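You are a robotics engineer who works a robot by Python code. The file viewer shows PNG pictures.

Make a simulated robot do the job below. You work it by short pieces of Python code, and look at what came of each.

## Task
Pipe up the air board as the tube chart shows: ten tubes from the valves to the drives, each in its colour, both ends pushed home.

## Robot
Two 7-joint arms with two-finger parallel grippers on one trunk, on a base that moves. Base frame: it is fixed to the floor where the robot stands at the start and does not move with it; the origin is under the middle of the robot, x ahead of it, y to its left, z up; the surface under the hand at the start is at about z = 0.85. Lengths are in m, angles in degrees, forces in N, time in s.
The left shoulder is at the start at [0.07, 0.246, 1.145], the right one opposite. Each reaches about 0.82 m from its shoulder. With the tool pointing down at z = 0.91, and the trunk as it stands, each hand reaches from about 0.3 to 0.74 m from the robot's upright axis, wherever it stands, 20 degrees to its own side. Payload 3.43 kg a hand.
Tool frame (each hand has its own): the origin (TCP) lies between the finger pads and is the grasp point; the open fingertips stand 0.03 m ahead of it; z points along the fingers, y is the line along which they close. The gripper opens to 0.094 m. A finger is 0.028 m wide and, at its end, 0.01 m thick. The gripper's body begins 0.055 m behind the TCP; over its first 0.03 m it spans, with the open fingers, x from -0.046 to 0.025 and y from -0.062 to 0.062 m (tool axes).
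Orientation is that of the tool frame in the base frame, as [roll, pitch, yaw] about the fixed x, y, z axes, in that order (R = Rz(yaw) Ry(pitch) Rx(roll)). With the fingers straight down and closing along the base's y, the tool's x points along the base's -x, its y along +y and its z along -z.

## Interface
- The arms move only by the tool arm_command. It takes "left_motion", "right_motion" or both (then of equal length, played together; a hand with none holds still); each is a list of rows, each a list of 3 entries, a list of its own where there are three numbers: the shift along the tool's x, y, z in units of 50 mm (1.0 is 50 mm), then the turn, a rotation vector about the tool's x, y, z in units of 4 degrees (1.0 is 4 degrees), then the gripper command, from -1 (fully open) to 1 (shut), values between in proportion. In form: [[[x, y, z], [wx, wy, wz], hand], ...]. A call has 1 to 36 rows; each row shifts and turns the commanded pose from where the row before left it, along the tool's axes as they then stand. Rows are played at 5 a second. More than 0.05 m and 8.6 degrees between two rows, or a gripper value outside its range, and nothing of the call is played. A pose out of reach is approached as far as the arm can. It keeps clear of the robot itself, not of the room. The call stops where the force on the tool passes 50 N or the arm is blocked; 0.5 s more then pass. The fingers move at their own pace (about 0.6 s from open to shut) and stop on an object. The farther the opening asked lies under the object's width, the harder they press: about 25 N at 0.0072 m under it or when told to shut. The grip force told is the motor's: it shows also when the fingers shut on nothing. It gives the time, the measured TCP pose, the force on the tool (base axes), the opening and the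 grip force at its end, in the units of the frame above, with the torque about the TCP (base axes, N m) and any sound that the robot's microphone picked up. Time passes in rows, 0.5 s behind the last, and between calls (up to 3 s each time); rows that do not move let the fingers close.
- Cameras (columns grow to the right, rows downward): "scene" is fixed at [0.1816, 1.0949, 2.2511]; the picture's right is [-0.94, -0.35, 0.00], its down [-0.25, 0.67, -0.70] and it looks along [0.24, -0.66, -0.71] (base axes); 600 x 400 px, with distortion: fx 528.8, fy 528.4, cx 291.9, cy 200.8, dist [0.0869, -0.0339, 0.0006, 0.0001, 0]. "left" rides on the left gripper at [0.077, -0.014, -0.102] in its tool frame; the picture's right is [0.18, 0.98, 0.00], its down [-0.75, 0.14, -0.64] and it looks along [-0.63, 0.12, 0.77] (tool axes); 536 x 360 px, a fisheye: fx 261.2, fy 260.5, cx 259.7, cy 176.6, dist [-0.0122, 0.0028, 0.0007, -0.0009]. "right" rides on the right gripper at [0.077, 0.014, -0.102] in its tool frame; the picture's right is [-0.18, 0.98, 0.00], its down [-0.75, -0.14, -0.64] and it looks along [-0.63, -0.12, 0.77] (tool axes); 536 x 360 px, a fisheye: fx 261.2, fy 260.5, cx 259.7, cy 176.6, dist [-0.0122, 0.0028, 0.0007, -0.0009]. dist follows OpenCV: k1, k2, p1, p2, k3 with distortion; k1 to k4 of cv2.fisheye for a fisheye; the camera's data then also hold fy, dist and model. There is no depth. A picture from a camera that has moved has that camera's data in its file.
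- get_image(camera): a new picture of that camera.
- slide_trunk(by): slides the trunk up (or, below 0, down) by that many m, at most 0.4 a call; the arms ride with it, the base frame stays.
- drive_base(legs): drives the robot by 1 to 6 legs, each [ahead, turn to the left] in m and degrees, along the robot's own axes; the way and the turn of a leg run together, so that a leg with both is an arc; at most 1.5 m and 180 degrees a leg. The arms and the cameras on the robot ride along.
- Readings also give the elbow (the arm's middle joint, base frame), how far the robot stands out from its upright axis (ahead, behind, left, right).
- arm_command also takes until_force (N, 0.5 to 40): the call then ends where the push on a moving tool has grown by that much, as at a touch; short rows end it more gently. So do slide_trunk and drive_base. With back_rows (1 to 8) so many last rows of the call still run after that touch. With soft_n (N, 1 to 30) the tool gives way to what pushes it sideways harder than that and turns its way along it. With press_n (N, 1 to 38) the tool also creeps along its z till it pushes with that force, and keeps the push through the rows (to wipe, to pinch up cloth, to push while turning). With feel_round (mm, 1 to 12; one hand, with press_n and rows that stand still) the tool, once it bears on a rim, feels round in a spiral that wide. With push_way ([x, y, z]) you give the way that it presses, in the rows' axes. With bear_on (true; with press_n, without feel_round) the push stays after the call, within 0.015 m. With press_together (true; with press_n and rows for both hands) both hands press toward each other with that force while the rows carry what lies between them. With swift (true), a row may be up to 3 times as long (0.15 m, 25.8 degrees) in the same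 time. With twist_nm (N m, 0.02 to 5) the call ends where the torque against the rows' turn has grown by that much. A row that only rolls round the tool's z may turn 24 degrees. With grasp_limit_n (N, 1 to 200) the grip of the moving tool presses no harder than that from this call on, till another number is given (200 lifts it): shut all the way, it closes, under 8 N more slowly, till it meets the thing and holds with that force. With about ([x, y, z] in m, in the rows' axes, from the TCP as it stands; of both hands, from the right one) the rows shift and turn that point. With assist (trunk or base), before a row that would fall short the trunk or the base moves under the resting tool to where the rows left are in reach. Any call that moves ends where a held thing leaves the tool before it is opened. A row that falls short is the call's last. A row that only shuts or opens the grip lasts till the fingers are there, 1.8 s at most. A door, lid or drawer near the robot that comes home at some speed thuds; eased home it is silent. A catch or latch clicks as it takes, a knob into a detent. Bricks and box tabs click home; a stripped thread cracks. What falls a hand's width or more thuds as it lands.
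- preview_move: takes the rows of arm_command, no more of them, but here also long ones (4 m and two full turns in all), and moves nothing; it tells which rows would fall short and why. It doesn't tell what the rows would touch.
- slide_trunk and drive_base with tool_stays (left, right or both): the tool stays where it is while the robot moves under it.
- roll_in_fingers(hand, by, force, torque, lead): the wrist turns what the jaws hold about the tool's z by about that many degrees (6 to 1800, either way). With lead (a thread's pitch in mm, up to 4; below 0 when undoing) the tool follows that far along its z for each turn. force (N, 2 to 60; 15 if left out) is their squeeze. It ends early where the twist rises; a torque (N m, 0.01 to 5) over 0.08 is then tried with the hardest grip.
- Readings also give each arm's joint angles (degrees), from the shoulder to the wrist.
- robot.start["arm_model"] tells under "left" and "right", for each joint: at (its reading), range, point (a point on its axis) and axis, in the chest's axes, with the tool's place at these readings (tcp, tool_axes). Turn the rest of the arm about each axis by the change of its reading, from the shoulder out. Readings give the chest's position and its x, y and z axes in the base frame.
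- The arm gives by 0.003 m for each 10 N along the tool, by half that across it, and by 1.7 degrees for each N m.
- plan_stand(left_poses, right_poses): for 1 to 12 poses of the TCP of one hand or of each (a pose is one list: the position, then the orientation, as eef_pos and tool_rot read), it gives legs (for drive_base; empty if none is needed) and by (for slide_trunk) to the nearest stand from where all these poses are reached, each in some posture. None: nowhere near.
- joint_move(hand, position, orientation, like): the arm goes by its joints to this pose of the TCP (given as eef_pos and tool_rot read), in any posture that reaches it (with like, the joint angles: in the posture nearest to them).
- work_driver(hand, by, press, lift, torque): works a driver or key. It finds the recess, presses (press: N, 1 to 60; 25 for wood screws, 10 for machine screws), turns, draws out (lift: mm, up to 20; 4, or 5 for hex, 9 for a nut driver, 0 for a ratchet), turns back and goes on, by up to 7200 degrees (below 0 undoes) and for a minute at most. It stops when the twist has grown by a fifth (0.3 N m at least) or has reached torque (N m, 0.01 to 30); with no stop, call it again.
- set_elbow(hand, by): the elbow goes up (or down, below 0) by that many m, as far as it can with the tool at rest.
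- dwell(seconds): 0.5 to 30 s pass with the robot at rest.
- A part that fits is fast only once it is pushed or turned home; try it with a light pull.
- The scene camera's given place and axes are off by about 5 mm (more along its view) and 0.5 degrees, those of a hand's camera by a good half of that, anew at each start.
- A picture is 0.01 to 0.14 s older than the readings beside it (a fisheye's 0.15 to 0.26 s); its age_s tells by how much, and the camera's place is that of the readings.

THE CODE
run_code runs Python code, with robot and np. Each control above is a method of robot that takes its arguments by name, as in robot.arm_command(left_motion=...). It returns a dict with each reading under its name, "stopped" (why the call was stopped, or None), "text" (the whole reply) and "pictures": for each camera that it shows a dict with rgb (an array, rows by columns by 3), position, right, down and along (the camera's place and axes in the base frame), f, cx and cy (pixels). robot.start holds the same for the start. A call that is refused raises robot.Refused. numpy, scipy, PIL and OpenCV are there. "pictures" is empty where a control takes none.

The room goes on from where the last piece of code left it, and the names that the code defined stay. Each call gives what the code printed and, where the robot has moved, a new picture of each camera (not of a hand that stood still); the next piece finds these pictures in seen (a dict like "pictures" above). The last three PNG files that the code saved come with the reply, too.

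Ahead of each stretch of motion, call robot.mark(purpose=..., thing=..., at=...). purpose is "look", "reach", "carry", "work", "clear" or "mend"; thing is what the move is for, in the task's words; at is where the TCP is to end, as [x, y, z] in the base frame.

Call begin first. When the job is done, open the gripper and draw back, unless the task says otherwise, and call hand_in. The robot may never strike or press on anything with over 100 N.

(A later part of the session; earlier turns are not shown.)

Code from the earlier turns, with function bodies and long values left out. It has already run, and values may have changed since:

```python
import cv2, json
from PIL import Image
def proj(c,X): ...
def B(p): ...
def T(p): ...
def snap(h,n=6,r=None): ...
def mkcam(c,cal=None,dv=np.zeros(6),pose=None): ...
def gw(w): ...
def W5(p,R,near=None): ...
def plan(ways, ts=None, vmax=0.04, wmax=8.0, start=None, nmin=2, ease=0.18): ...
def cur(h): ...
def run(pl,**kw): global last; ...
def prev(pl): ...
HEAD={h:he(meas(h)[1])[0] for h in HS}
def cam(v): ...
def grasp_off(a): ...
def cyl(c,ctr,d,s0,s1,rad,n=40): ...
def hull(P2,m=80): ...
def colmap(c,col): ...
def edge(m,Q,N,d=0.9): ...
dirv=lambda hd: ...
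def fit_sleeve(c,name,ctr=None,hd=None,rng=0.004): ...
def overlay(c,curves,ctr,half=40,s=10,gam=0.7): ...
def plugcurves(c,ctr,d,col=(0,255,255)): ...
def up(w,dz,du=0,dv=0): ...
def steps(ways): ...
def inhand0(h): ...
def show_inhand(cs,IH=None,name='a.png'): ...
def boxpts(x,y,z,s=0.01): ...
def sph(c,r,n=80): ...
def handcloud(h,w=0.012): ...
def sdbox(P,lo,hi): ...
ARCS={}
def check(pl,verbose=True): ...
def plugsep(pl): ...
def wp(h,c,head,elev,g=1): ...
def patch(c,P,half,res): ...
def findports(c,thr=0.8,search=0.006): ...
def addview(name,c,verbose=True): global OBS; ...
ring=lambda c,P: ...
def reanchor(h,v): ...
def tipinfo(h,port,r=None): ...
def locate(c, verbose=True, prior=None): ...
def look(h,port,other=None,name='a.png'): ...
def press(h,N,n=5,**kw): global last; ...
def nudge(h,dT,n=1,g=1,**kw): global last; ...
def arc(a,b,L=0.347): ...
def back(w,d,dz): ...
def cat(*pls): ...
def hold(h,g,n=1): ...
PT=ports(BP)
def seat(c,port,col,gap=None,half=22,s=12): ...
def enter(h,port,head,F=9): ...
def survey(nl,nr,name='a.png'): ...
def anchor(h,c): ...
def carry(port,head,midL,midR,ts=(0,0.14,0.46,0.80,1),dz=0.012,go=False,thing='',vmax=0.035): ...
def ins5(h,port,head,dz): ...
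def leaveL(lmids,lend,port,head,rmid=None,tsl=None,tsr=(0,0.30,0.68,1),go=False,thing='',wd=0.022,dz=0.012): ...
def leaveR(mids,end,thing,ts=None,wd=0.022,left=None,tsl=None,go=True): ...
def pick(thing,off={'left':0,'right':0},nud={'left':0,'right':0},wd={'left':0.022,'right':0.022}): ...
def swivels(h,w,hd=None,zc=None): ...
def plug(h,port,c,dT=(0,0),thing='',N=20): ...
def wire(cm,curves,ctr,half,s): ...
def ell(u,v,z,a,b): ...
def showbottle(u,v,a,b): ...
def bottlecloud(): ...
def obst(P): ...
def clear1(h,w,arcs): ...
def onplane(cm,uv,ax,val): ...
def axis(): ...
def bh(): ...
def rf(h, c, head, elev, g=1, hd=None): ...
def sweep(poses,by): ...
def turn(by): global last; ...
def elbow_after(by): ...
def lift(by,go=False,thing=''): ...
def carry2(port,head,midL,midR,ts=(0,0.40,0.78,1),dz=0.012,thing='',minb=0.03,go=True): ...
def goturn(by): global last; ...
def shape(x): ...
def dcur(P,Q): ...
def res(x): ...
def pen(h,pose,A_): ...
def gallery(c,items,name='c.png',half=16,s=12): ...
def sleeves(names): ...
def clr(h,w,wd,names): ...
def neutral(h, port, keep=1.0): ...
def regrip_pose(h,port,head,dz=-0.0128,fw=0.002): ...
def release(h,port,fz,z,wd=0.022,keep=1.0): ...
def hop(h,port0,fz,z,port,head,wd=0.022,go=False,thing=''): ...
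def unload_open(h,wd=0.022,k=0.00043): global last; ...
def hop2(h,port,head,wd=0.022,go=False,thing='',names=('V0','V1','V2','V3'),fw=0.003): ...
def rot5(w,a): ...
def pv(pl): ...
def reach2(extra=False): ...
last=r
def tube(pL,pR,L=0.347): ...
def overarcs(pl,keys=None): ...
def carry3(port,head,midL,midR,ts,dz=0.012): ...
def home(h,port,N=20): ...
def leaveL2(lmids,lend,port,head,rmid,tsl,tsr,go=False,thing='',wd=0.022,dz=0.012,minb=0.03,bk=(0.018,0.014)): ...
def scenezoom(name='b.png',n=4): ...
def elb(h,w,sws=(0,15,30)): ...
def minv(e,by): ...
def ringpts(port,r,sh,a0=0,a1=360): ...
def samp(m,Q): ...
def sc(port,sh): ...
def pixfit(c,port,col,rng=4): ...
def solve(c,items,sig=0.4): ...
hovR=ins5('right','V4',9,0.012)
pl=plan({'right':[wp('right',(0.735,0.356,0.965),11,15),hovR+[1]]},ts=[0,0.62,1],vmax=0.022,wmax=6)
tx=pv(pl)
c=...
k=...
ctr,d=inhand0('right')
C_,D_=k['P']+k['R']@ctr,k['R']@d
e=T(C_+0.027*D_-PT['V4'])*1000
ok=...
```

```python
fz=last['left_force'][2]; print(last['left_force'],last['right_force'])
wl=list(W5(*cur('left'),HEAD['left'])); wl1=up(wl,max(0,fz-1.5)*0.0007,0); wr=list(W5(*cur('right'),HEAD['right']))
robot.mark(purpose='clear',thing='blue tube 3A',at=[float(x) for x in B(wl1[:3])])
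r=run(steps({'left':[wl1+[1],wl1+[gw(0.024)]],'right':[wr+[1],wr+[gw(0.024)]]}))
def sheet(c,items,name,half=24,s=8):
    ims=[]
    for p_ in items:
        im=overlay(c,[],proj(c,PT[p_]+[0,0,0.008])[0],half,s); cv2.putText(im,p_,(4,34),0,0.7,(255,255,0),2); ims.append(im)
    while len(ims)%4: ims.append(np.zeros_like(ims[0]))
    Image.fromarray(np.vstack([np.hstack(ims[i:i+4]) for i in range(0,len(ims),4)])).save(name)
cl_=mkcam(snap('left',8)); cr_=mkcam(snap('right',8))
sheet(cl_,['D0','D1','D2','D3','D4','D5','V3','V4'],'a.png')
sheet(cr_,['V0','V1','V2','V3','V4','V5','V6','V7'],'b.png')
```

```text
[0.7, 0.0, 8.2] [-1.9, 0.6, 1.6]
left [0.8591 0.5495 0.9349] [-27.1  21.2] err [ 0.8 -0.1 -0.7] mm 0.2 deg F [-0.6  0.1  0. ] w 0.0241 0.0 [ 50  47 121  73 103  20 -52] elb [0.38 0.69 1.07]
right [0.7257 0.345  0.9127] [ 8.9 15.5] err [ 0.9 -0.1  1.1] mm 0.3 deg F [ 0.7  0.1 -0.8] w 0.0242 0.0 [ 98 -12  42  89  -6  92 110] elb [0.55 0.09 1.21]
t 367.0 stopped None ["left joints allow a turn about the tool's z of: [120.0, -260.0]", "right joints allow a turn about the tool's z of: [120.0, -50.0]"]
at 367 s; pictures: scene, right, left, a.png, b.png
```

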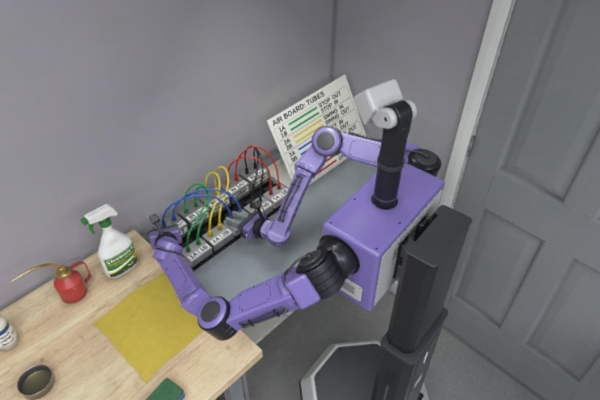

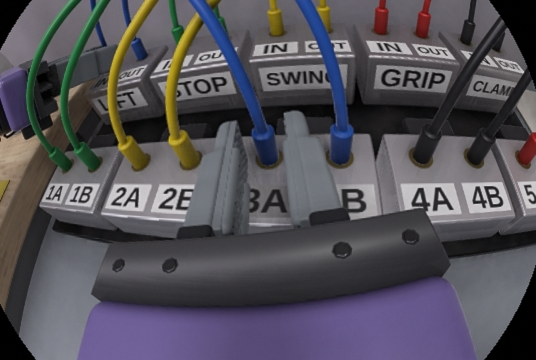

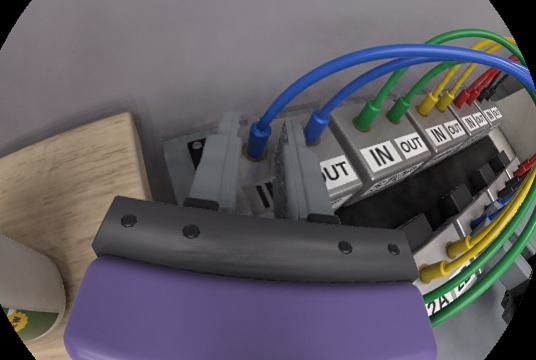

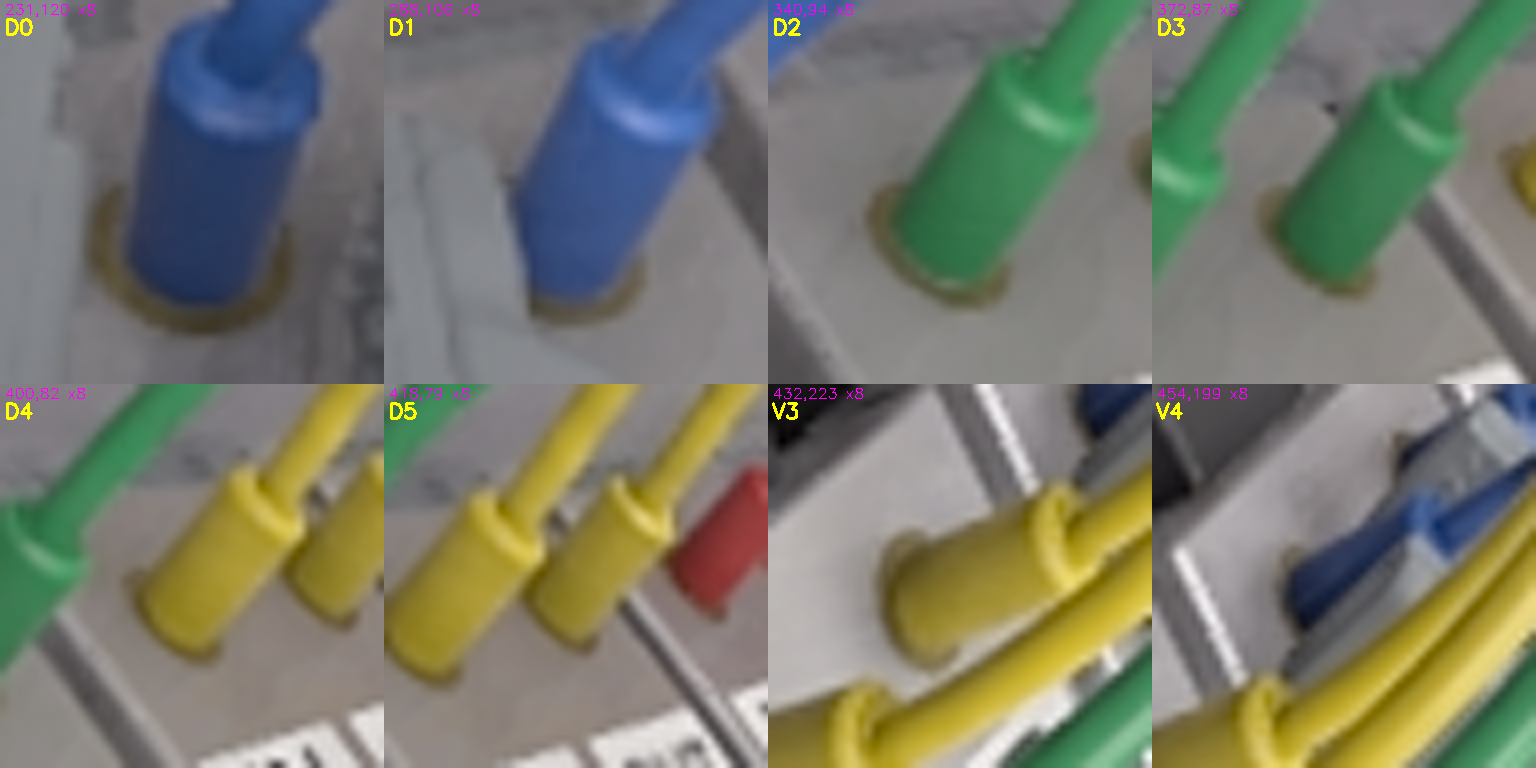

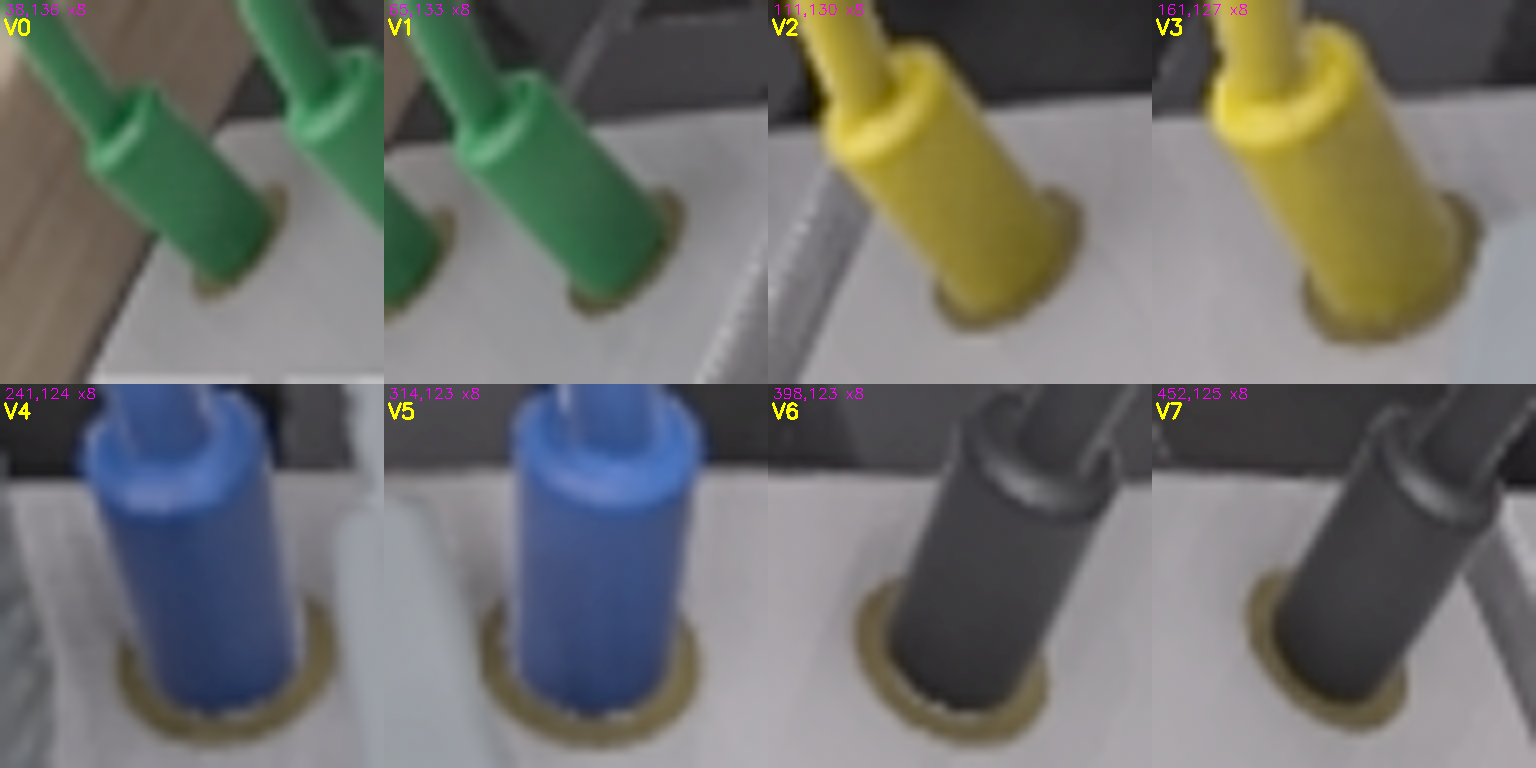

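```python
g=gw(0.024); wl=list(W5(*cur('left'),HEAD['left'])); wr=list(W5(*cur('right'),HEAD['right']))
endL=[0.60,0.58,1.09,-35,42]; endR=[0.60,0.22,1.03,20,35]
pl=plan({'left':[back(wl,0.018,0.014)+[g],[0.822,0.560,1.01,-27,24,g],[0.73,0.58,1.075,-30,33,g],endL+[-1]],
         'right':[back(wr,0.02,0.008)+[g],back(wr,0.05,0.025)+[g],[0.635,0.29,0.985,14,24,0],endR+[-1]]},ts=[0,0.14,0.34,0.64,1],vmax=0.035,wmax=7)
o=check(pl); tx=pv(pl); print(tx,o['l-body-bottle'],[min(pen('left',q,ARCS[k])[0] for k in ('1A','1B')) for q in pl['left']['poses']])
if 'every row' in tx and o['l-body-bottle'][0]>0.027:
    robot.mark(purpose='clear',thing='air board',at=[float(x) for x in B(endR[:3])]); run(pl)
    scenezoom('b.png')
    cl_=mkcam(snap('left',6)); cr_=mkcam(snap('right',6))
    Image.fromarray(cv2.resize(np.clip(cr_['rgb'],0,255).astype(np.uint8)[:240],None,fx=3,fy=3,interpolation=cv2.INTER_CUBIC)).save('a.png')
```

```text
12 rows {'l-body-bench': (0.015, 1), 'l-fing-drives': (0.008, 1), 'l-arc-1A': (0.0, 2), 'l-arc-3B': (0.025, 1), 'l-arc-3A': (0.009, 1), 'r-fing-valves': (0.005, 1), 'r-near': (0.022, 12), 'r-arc-2B': (0.028, 1), 'r-arc-3B': (0.016, 1), 'r-arc-3A': (0.01, 1), 'hands': (0.159, 1)}
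every row is in reach (0.034, 1) [1, 2, 19, 46, 48, 52, 69, 90, 116, 140, 156, 164]
left [0.5999 0.5789 1.0883] [-35.   41.6] err [-0.1 -1.1 -1.7] mm 0.4 deg F [-0.4 -0.6 -0.7] w 0.0941 0.0 [ 71 103 110 130  96  49 -32] elb [0.16 0.76 1.22]
right [0.6016 0.2221 1.0328] [20.2 34.9] err [1.6 2.1 2.8] mm 0.3 deg F [0.9 0.2 0.6] w 0.0937 0.0 [126  25  51 142  12  81  99] elb [ 0.52 -0.09  1.34]
t 370.0 stopped None ["left joints allow a turn about the tool's z of: [140.0, -200.0]", "right joints allow a turn about the tool's z of: [190.0, -150.0]"]
at 370 s; pictures: scene, right, left, b.png, a.png
```

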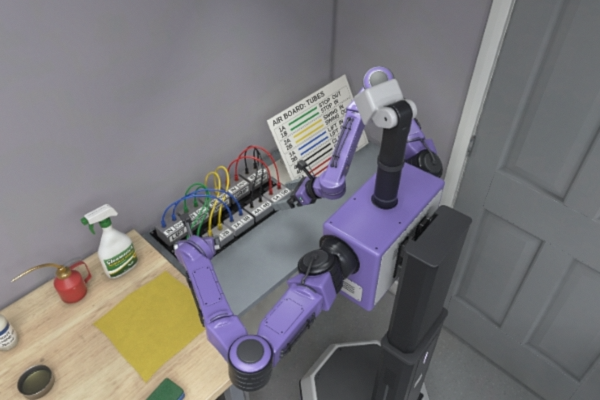

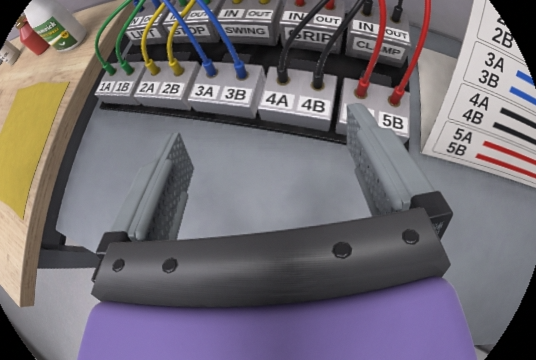

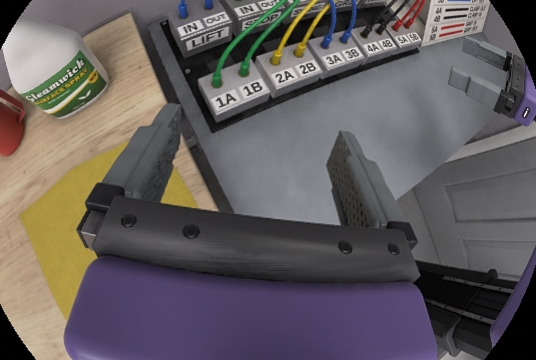

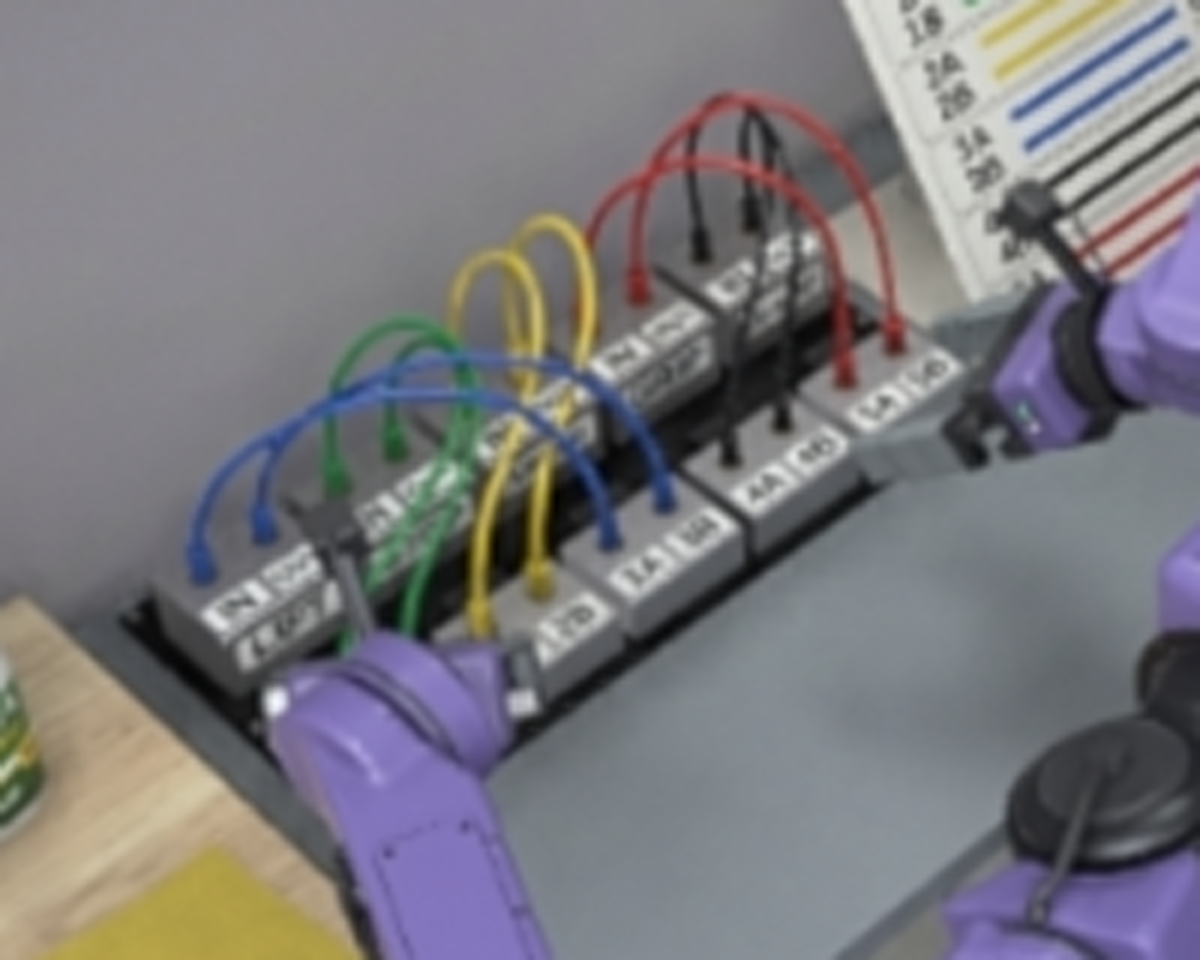

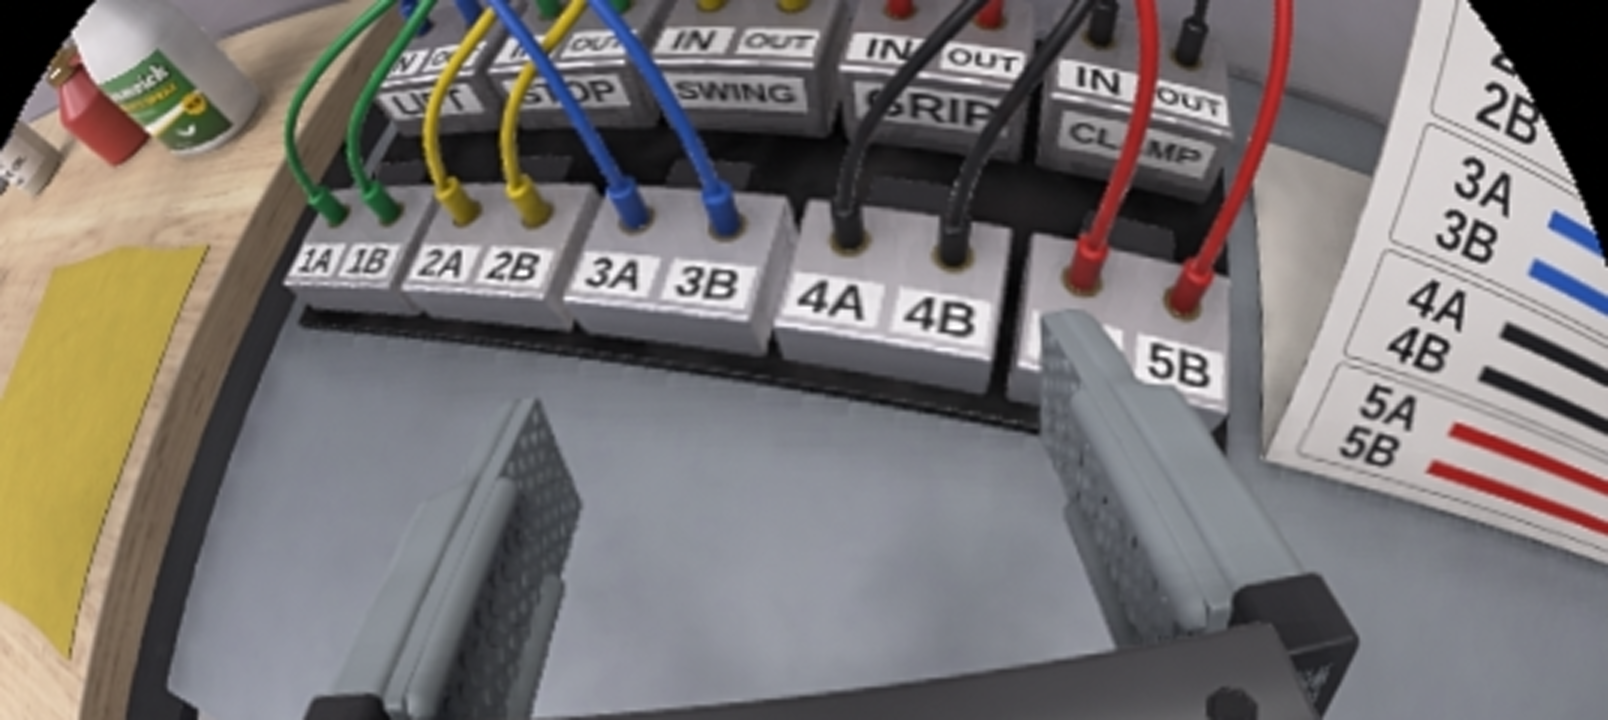

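```python
s0=robot.start['pictures']['scene']['rgb']; s1=robot.get_image(camera='scene')['pictures']['scene']['rgb']
Image.fromarray(cv2.resize(np.hstack([s0[40:400,0:400],s1[40:400,0:400]]),None,fx=2,fy=2,interpolation=cv2.INTER_CUBIC)).save('a.png')
cl_=mkcam(snap('left',8)); cr_=mkcam(snap('right',8))
sheet(cr_,['V2','V3','V4','V5','V6','V7','V8','V9','D8','D9'],'b.png',half=16,s=10)
sheet(cl_,['D0','D1','V0','V1'],'c.png',half=16,s=10)
```

```text
at 370 s; pictures: a.png, b.png, c.png
```

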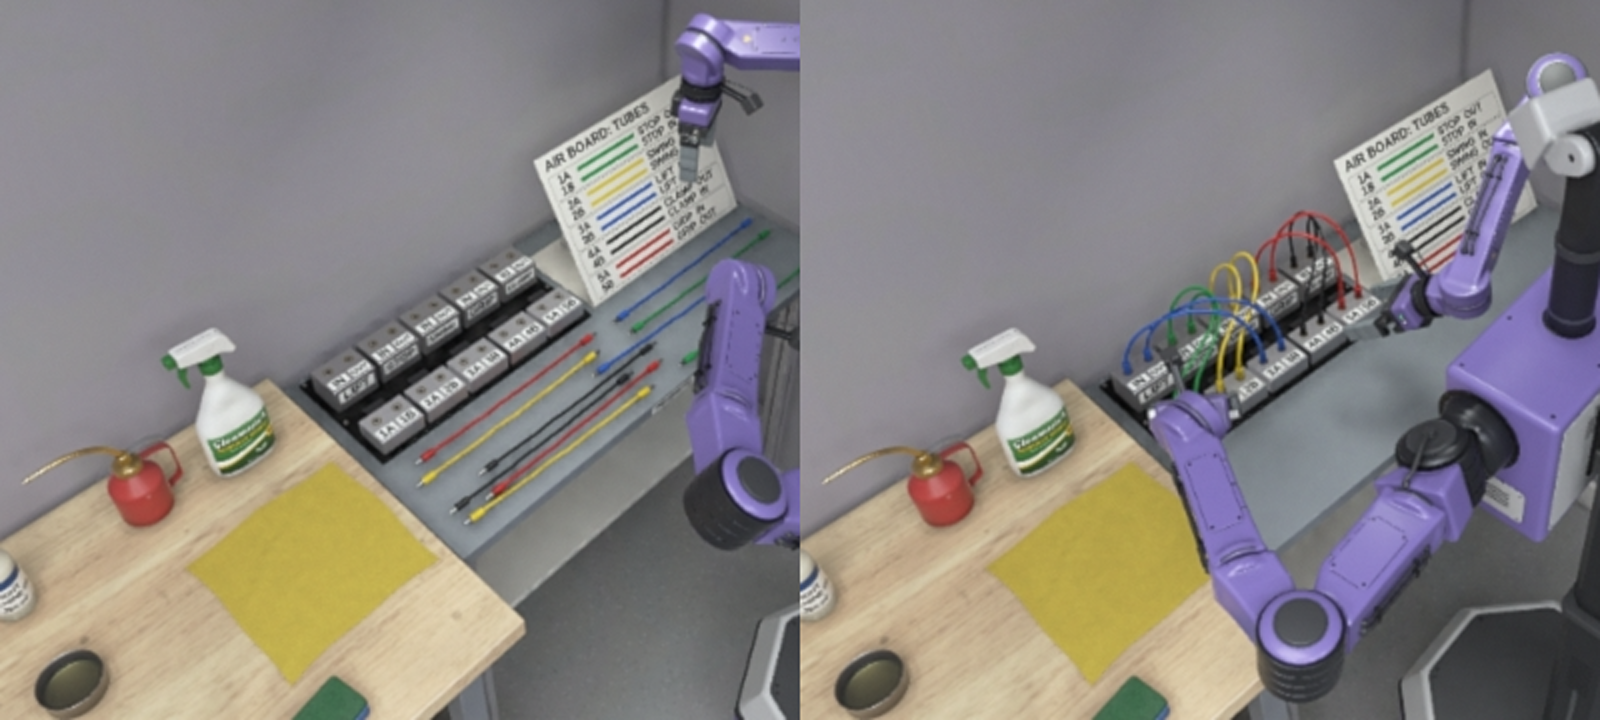

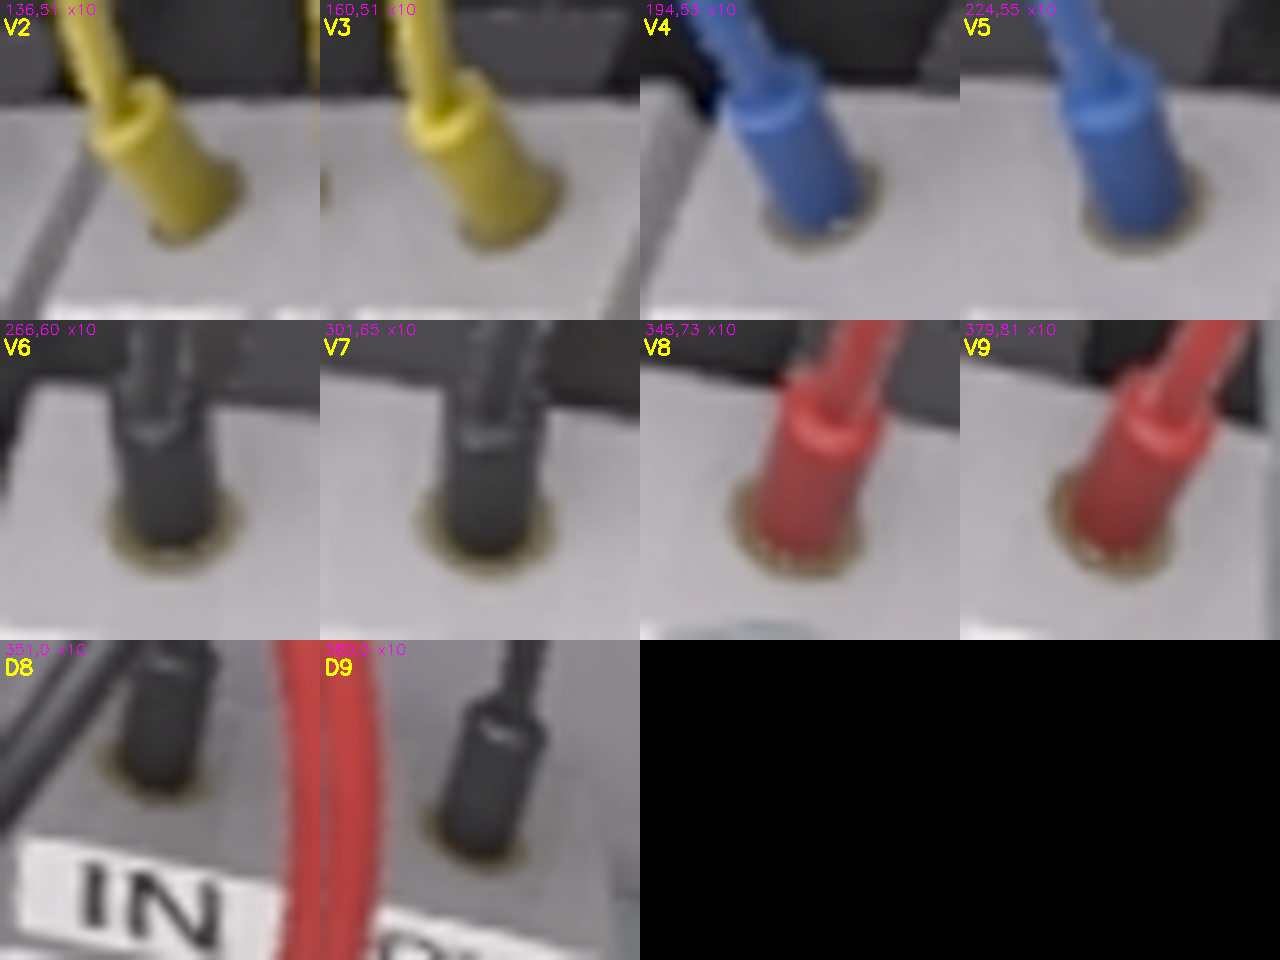

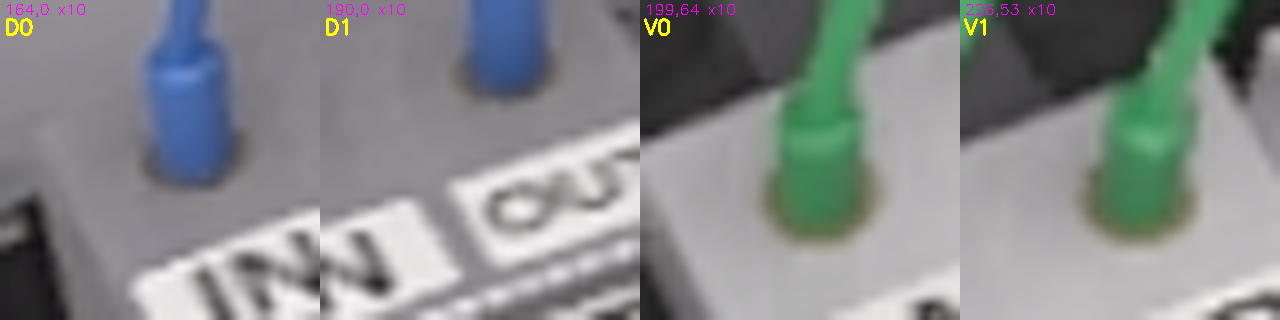

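Request:
hand_in()

```text
Handed in.
```

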